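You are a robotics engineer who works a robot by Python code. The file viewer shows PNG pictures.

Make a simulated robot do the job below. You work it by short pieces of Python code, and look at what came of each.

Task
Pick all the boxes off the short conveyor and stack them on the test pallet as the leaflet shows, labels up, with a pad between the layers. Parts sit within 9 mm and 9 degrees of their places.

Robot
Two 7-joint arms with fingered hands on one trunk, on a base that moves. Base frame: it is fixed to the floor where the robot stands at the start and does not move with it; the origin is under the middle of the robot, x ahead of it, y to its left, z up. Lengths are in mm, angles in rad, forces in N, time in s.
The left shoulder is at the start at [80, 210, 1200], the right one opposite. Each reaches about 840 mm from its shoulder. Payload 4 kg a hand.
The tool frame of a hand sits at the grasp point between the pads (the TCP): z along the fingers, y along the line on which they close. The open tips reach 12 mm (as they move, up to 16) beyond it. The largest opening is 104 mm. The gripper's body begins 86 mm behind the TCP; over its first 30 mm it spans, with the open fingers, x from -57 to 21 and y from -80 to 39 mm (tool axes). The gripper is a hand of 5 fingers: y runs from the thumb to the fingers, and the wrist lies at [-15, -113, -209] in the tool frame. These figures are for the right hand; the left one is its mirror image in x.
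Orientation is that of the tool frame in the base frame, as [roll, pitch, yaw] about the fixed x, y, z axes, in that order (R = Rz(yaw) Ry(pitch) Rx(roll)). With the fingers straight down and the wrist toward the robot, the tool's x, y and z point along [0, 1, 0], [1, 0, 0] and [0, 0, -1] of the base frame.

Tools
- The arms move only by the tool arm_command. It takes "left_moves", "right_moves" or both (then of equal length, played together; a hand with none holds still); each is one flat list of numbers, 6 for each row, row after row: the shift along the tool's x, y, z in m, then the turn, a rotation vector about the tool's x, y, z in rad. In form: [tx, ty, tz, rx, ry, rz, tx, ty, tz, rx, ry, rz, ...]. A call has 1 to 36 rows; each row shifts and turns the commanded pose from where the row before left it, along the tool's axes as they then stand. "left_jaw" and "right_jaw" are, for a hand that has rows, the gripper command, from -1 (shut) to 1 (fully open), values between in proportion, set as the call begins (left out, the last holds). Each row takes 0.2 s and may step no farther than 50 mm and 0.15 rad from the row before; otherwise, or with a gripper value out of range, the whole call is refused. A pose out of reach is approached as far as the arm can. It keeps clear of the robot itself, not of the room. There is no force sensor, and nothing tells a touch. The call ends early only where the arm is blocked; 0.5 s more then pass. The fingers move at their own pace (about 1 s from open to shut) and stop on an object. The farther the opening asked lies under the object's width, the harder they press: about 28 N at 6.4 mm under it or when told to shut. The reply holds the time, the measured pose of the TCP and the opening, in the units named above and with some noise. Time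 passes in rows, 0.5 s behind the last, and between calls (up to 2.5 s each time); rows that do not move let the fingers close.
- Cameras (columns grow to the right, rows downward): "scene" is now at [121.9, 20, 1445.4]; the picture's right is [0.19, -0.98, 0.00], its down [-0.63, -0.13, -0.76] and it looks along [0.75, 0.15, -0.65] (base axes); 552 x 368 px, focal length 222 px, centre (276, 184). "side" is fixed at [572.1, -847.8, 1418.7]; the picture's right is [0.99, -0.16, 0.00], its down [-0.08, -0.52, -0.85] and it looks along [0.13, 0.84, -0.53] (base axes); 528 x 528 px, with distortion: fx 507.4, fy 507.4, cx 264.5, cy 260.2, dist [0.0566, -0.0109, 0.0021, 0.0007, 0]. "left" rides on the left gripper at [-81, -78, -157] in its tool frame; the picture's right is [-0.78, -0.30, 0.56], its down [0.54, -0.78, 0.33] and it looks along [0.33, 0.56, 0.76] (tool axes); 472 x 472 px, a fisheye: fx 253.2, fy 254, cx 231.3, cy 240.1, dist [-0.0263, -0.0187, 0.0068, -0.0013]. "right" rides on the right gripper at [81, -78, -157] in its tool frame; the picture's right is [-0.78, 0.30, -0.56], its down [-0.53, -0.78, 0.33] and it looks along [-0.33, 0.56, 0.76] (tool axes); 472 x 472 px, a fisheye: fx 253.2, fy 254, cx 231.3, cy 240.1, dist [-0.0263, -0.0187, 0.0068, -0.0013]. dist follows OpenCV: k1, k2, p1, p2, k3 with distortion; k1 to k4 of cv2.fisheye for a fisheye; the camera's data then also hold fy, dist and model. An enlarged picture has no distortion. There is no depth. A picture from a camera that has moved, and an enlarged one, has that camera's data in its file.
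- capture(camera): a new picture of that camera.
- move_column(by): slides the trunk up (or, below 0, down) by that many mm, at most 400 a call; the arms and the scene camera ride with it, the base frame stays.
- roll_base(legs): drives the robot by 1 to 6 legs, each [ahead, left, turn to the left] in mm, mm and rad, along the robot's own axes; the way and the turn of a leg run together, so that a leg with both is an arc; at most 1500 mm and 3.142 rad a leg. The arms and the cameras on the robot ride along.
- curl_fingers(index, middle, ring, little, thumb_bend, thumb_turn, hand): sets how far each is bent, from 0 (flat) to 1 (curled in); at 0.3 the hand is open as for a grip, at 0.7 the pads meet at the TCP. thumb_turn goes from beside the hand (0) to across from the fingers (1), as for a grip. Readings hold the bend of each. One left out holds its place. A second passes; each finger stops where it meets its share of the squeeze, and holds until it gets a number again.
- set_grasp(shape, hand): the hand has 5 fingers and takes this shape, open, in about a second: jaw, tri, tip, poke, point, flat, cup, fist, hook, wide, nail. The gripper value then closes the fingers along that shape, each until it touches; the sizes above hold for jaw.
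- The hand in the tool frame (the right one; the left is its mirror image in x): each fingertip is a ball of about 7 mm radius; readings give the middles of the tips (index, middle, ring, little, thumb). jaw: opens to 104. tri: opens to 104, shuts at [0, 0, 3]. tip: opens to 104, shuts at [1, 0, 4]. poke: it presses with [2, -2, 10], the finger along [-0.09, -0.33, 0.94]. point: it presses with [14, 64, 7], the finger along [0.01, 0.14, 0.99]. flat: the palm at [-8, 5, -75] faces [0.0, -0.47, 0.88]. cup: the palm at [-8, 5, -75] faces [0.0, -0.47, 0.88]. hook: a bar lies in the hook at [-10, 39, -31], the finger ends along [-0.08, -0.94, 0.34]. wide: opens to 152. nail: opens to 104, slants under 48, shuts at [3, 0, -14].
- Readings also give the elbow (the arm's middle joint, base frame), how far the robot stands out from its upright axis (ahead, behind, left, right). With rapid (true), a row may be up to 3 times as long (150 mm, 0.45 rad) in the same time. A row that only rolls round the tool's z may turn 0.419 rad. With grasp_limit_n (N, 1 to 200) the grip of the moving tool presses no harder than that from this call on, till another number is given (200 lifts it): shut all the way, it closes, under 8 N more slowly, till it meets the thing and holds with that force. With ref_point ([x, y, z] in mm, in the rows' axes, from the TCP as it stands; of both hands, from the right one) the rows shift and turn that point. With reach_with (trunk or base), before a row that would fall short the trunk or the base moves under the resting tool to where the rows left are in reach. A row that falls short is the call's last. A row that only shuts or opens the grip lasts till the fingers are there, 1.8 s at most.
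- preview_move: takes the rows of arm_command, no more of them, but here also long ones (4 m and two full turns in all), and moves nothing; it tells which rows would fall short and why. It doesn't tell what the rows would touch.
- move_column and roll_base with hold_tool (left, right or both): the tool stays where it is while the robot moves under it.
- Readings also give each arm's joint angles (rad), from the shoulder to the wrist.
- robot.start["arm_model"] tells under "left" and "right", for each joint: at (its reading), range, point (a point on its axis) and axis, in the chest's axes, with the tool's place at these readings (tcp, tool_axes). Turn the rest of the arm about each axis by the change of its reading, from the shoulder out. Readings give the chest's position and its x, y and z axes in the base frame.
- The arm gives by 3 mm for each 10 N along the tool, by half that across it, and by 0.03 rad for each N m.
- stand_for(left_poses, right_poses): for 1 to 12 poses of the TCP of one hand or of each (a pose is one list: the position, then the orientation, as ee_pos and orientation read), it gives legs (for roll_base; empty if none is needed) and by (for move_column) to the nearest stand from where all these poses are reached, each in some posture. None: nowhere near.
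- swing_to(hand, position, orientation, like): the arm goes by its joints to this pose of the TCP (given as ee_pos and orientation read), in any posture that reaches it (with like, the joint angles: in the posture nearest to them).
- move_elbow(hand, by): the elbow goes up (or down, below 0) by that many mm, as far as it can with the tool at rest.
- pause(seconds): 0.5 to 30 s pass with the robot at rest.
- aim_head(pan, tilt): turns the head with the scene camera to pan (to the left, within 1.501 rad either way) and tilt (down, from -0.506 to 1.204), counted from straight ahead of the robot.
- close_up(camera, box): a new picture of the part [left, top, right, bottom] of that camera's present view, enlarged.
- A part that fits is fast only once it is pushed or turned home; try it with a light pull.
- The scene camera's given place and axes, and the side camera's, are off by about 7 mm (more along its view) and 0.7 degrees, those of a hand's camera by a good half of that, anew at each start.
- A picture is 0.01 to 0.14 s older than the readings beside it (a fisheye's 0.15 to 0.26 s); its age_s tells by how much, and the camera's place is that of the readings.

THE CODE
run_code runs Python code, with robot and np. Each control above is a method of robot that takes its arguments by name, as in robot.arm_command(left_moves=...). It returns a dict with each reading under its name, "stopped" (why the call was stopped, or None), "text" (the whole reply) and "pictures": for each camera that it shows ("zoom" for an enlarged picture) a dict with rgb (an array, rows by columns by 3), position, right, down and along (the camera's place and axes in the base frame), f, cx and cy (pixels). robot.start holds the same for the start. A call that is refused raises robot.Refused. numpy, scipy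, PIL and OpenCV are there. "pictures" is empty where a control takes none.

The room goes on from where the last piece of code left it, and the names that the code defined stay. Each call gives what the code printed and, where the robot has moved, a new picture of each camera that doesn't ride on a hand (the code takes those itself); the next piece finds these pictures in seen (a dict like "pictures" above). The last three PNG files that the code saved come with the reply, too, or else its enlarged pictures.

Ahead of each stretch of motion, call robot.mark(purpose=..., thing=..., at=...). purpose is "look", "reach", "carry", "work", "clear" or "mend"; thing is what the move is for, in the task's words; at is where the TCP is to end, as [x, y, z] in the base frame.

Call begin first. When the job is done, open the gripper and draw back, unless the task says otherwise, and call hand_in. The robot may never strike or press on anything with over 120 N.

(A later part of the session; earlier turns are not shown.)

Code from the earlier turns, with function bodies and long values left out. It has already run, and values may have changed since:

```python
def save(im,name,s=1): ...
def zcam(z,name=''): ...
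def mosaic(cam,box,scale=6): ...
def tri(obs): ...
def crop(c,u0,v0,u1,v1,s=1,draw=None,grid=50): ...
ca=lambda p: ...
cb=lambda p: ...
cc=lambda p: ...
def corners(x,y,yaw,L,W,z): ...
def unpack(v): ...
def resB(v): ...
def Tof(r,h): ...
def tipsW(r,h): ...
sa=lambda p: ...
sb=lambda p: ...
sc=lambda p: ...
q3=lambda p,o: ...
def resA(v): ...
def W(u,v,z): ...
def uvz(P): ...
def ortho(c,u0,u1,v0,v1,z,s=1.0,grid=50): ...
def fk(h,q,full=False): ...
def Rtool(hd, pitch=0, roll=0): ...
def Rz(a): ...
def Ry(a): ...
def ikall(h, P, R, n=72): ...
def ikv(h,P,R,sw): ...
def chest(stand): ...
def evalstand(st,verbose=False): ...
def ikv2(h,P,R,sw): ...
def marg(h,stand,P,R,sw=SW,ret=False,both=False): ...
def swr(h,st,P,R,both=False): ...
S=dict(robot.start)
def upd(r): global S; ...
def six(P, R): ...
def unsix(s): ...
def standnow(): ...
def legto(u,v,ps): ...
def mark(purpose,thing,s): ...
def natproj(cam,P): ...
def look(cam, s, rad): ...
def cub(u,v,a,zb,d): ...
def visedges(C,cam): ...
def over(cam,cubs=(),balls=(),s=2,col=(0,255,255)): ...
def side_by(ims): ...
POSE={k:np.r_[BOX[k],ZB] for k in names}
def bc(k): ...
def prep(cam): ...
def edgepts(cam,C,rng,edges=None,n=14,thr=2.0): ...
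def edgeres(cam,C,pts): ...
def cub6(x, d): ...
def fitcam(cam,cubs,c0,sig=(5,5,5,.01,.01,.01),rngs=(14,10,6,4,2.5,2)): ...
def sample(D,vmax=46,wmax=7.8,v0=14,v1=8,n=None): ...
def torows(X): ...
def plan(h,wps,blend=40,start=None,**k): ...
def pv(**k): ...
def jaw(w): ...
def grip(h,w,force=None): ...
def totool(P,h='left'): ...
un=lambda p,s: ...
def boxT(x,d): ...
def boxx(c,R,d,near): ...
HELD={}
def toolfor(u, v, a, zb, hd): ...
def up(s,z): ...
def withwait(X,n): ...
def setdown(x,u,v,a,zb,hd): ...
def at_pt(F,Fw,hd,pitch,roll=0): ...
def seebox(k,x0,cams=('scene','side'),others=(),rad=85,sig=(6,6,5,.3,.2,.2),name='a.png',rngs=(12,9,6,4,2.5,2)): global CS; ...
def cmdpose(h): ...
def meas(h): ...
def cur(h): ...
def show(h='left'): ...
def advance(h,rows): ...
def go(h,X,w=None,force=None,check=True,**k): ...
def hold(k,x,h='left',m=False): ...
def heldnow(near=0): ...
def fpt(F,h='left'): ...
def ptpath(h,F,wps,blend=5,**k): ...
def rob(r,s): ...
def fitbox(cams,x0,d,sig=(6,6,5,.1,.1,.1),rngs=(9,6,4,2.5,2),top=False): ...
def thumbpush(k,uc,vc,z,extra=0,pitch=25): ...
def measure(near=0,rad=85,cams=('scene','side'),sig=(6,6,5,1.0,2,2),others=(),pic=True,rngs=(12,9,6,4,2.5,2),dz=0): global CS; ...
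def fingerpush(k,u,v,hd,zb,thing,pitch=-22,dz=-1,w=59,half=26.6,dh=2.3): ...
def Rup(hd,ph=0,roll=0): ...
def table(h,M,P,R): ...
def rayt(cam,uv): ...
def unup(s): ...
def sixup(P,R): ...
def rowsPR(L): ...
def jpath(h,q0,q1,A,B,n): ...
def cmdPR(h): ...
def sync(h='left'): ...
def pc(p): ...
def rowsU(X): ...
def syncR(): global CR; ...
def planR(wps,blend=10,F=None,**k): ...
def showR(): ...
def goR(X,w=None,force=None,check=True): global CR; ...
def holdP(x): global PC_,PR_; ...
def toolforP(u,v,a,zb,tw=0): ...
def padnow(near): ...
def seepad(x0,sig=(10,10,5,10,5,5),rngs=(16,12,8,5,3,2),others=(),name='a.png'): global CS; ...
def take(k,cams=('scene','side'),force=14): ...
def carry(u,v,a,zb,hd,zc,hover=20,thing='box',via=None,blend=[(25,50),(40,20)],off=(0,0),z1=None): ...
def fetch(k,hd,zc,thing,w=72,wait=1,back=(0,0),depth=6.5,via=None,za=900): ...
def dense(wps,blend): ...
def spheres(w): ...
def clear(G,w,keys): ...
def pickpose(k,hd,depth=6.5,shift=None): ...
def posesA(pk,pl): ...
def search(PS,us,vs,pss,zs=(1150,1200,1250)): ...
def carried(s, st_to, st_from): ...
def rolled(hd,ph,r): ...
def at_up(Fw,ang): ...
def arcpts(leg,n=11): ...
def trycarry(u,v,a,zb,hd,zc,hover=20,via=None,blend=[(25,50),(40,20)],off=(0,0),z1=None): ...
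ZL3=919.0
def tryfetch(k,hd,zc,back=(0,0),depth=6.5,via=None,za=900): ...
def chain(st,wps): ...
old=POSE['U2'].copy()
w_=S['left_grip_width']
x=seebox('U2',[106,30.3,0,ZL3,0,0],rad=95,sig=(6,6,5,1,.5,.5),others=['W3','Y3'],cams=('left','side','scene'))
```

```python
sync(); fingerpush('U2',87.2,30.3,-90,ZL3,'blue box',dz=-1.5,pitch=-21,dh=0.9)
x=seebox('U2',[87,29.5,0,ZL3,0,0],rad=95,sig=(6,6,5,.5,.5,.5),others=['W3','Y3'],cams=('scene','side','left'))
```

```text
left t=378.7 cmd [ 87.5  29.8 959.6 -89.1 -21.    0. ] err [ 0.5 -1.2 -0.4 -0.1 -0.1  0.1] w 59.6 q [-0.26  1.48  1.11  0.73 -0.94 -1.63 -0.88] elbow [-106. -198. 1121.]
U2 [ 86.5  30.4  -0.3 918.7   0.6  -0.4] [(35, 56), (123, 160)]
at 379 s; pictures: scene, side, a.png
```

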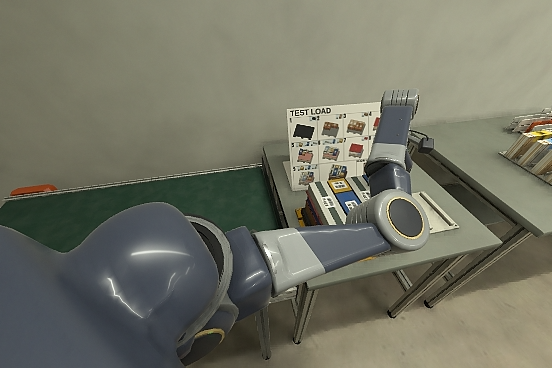

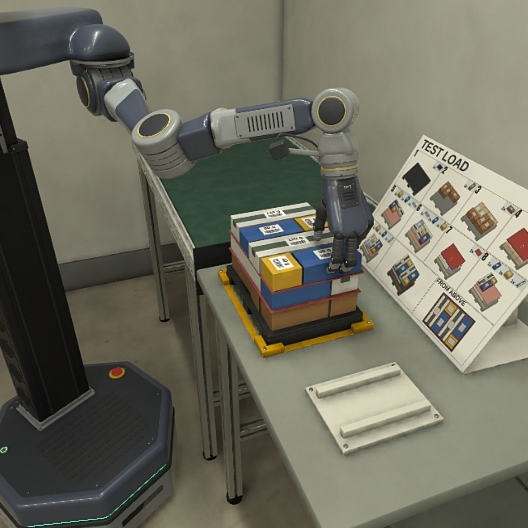

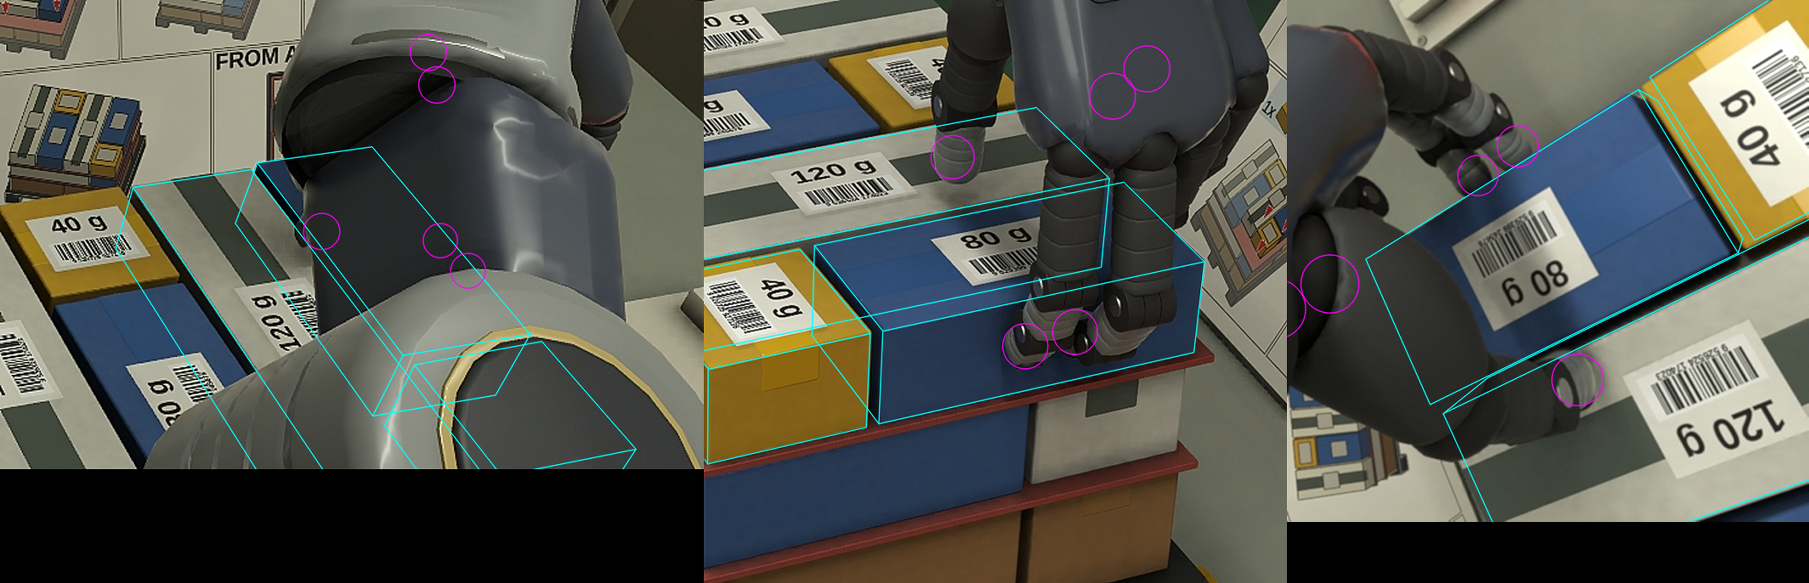

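```python
POSE['U2'][3]=ZL3
sync(); s=cur('left'); s1=up(s,1012); s1[0]+=4
X=plan('left',[s1,[-200,75,1025,-55,0,0],[-540,140,1000,-12,0,0]],blend=[(15,50),60],v0=14,v1=10); print(len(X)-1)
rows=torows(X)
assert pv(left_moves=rows)
mark('clear','blue box',X[-1])
go('left',X,w=104,right_moves=[0.0]*len(rows),right_jaw=1.0)
TG={'W4':(-87,0,0),'Y4':(-29,58,90),'U3':(-29,-29,0),'W3':(29,0,0),'U2':(87,29,0),'Y3':(87,-58,90)}
for k,t in TG.items():
    x=seebox(k,list(POSE[k][:2])+[t[2],ZL3+.3,0,0],rad=150,sig=(6,6,5,1,.5,.5),name='b.png',others=[j for j in TG if j!=k],rngs=(4,3,2.5,2))
    print('   off',(x[:3]-t).round(1))
CS=[look(c,[0,0,890],175) for c in ('scene','side')]
save(side_by([over(c,[],np.zeros((0,3)),1.6) for c in CS]),'c.png')
print(S['left_grip_width'],S['right_grip_width'])
```

```text
18
left t=383.3 cmd [-540.  140. 1000.  -12.   -0.    0.] err [-1.2 -0.8 -0.6  0.1 -0.3 -0.1] w 95.8 q [ 0.7   1.76  1.52  1.78 -1.12 -1.63 -1.62] elbow [-280.   10. 1210.]
W4 [-87.5   0.5   0.  919.5   0.4  -0.1] [(76, 112), (117, 142)]
   off [-0.5  0.5  0. ]
Y4 [-29.3  57.2  90.1 919.4  -0.1  -0.1] [(31, 41), (43, 52)]
   off [-0.3 -0.8  0.1]
U3 [-29.  -29.8   0.8 919.4   0.3  -0.1] [(62, 74), (89, 96)]
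   off [ 0.  -0.8  0.8]
W3 [ 29.2  -1.5  -0.  919.4   0.3  -0.1] [(98, 111), (110, 133)]
   off [ 0.2 -1.5 -0. ]
U2 [ 86.9  30.    0.4 919.3   0.2  -0.1] [(57, 74), (111, 115)]
   off [-0.1  1.   0.4]
Y3 [ 87.7 -56.9  90.6 919.3  -0.1  -0.1] [(45, 55), (74, 81)]
   off [0.7 1.1 0.6]
95.8 96.9
at 405 s; pictures: scene, side, b.png, c.png
```

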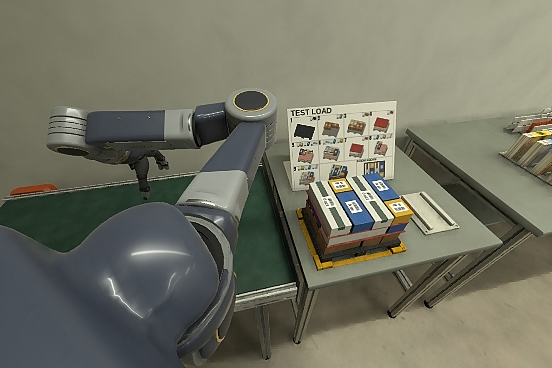

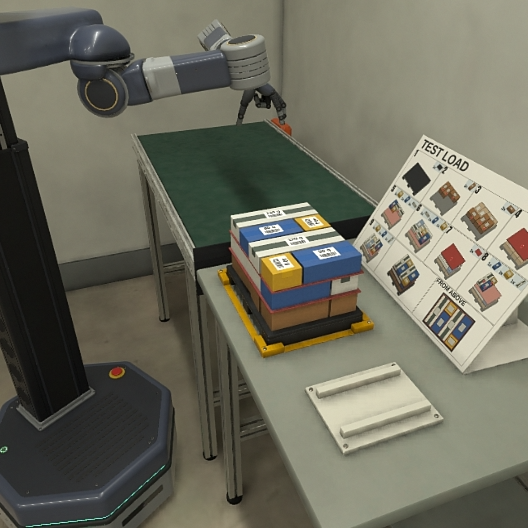

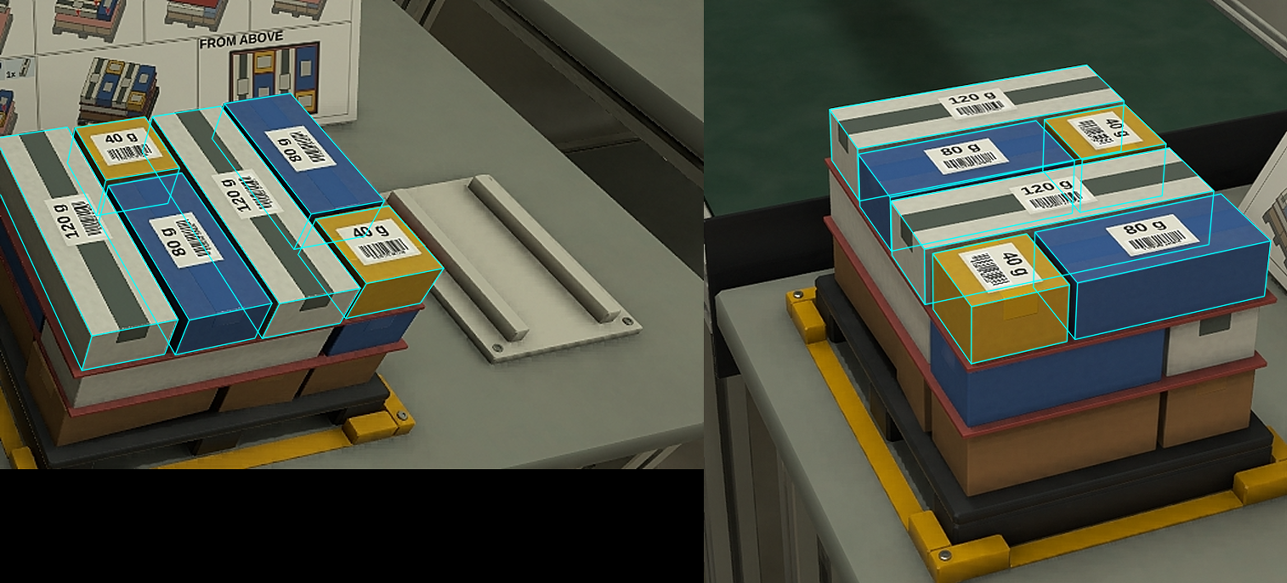

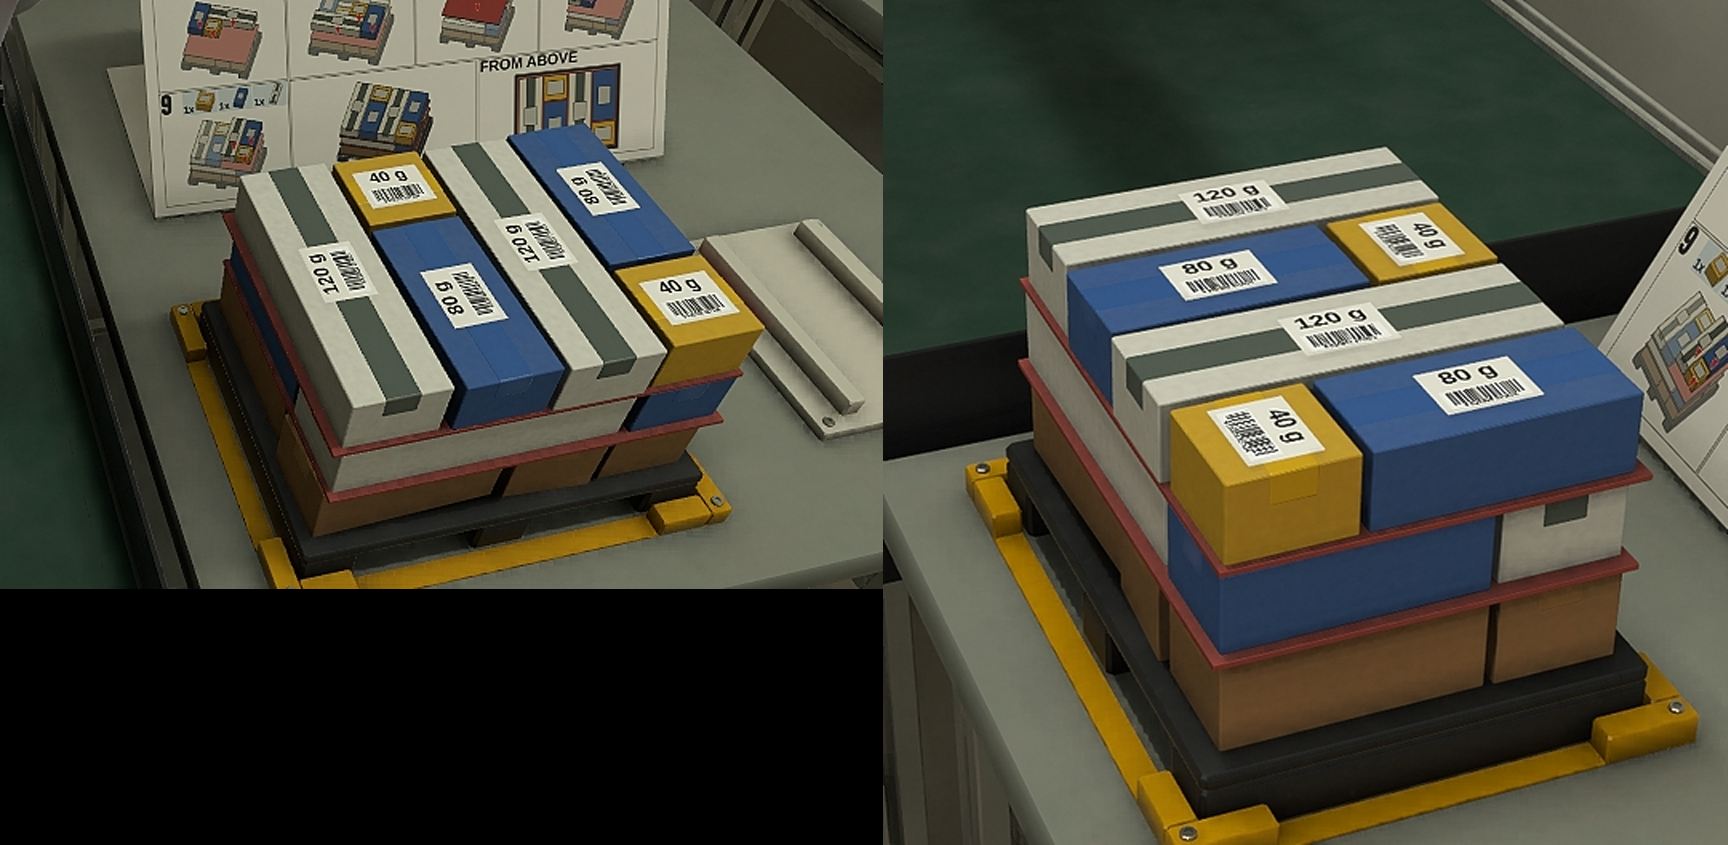

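```python
print({k:np.round(v,1).tolist() for k,v in POSE.items()})
low=[k for k in POSE if k[0]=='K']
CS=[look(c,[0,-40,860],150) for c in ('scene','side')]
vis=[k for k in low if POSE[k][1]<0 or POSE[k][0]>40]
save(side_by([over(c,[bc(k) for k in vis],np.zeros((0,3)),1.7) for c in CS]),'a.png')
save(side_by([over(c,[bc(k) for k in ('W1','U4','W2','U1')],np.zeros((0,3)),1.7) for c in CS]),'b.png')
```

```text
{'K1': [-87.2, 34.9, 0.7, 832.2], 'K2': [-27.3, 30.1, 0.8, 832.3], 'K3': [86.6, -28.1, 0.2, 832.0], 'K4': [57.9, 58.7, 90.1, 832.2], 'K5': [29.1, -28.9, -2.8, 832.1], 'K6': [-62.0, -55.5, 92.2, 832.1], 'W1': [-28.5, -57.9, 90.7, 879.3], 'W2': [27.1, 58.4, 89.9, 879.5], 'W3': [29.2, -1.5, -0.0, 919.4], 'W4': [-87.5, 0.5, 0.0, 919.5], 'U1': [-87.0, 28.7, -0.4, 879.5], 'U2': [86.9, 30.0, 0.4, 919.3], 'U3': [-29.0, -29.8, 0.8, 919.4], 'U4': [88.2, -29.0, 1.1, 879.7], 'Y1': [27.2, 0.6, 92.6, 879.4], 'Y2': [-30.0, 1.4, 90.6, 879.4], 'Y3': [87.7, -56.9, 90.6, 919.3], 'Y4': [-29.3, 57.2, 90.1, 919.4]}
at 409 s; pictures: a.png, b.png
```

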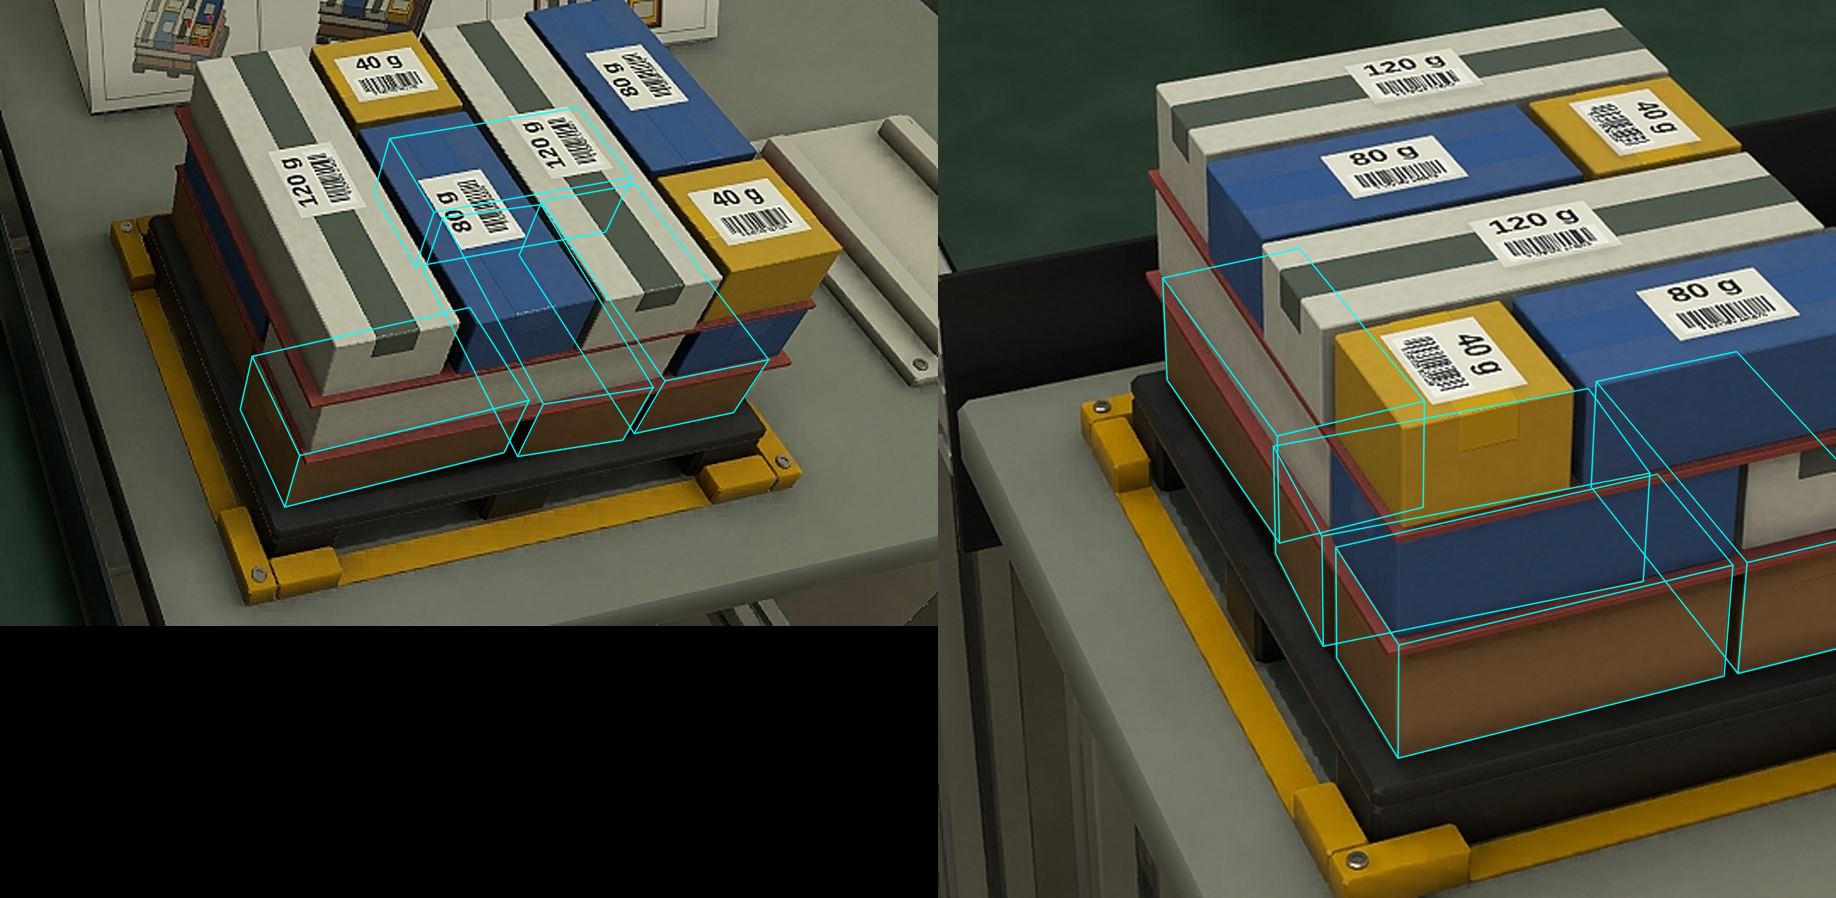

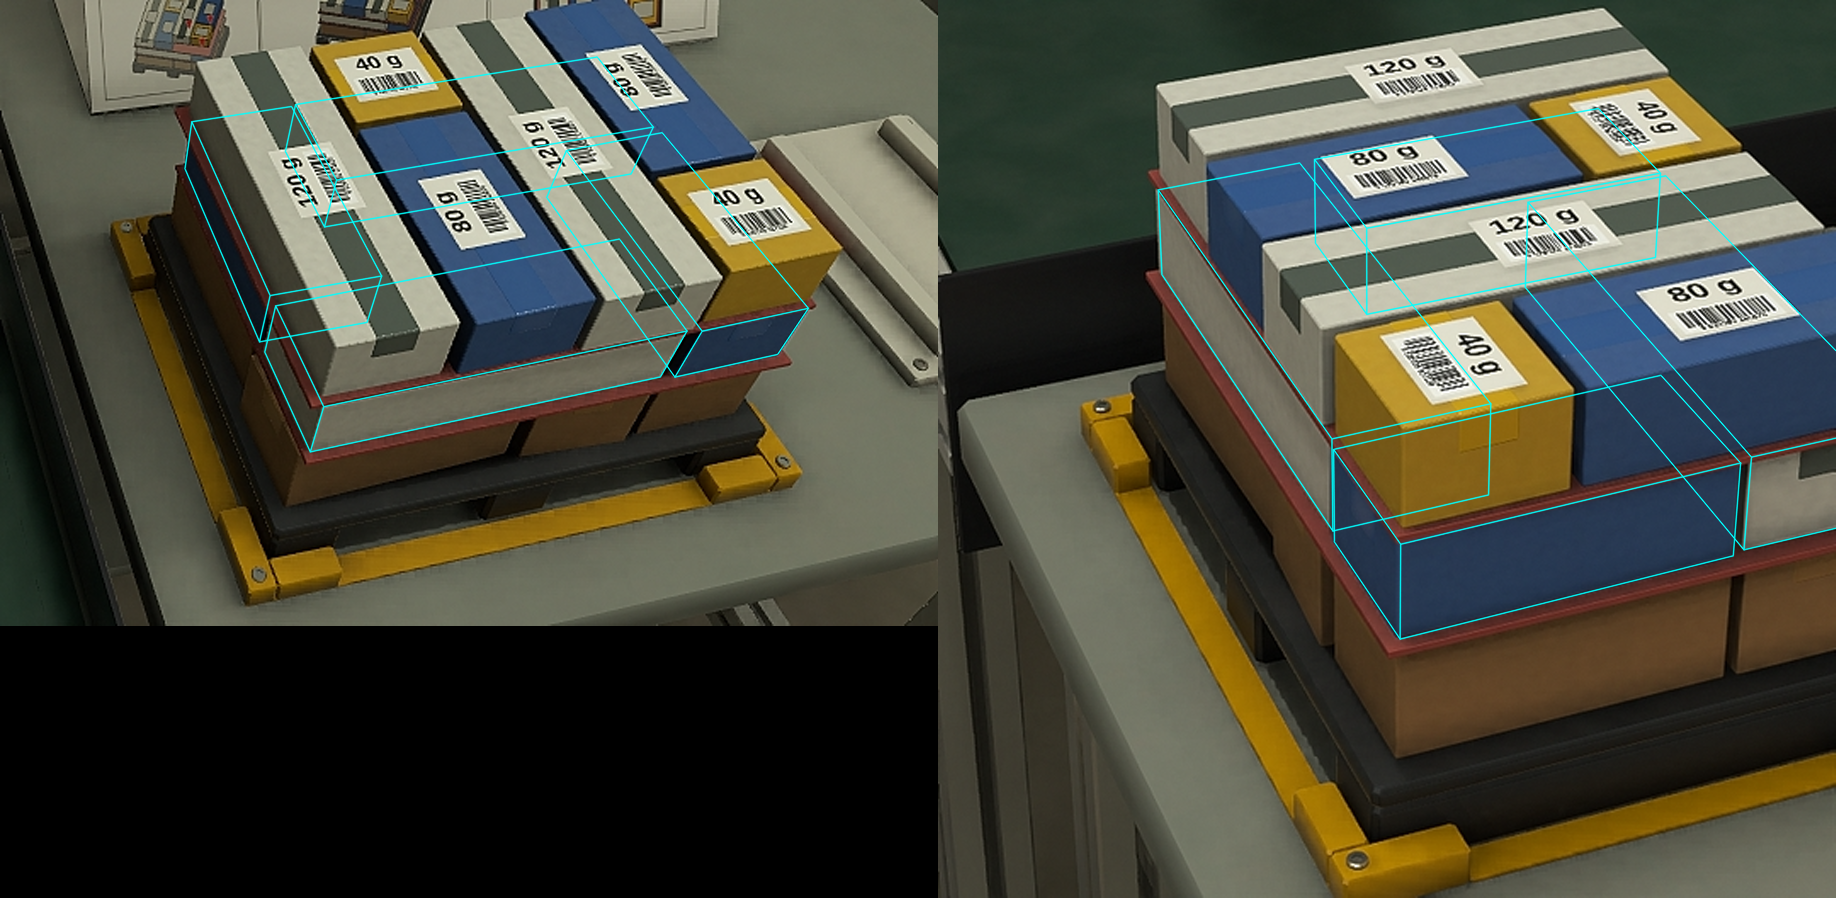

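Request:
hand_in()

```text
Handed in.
```

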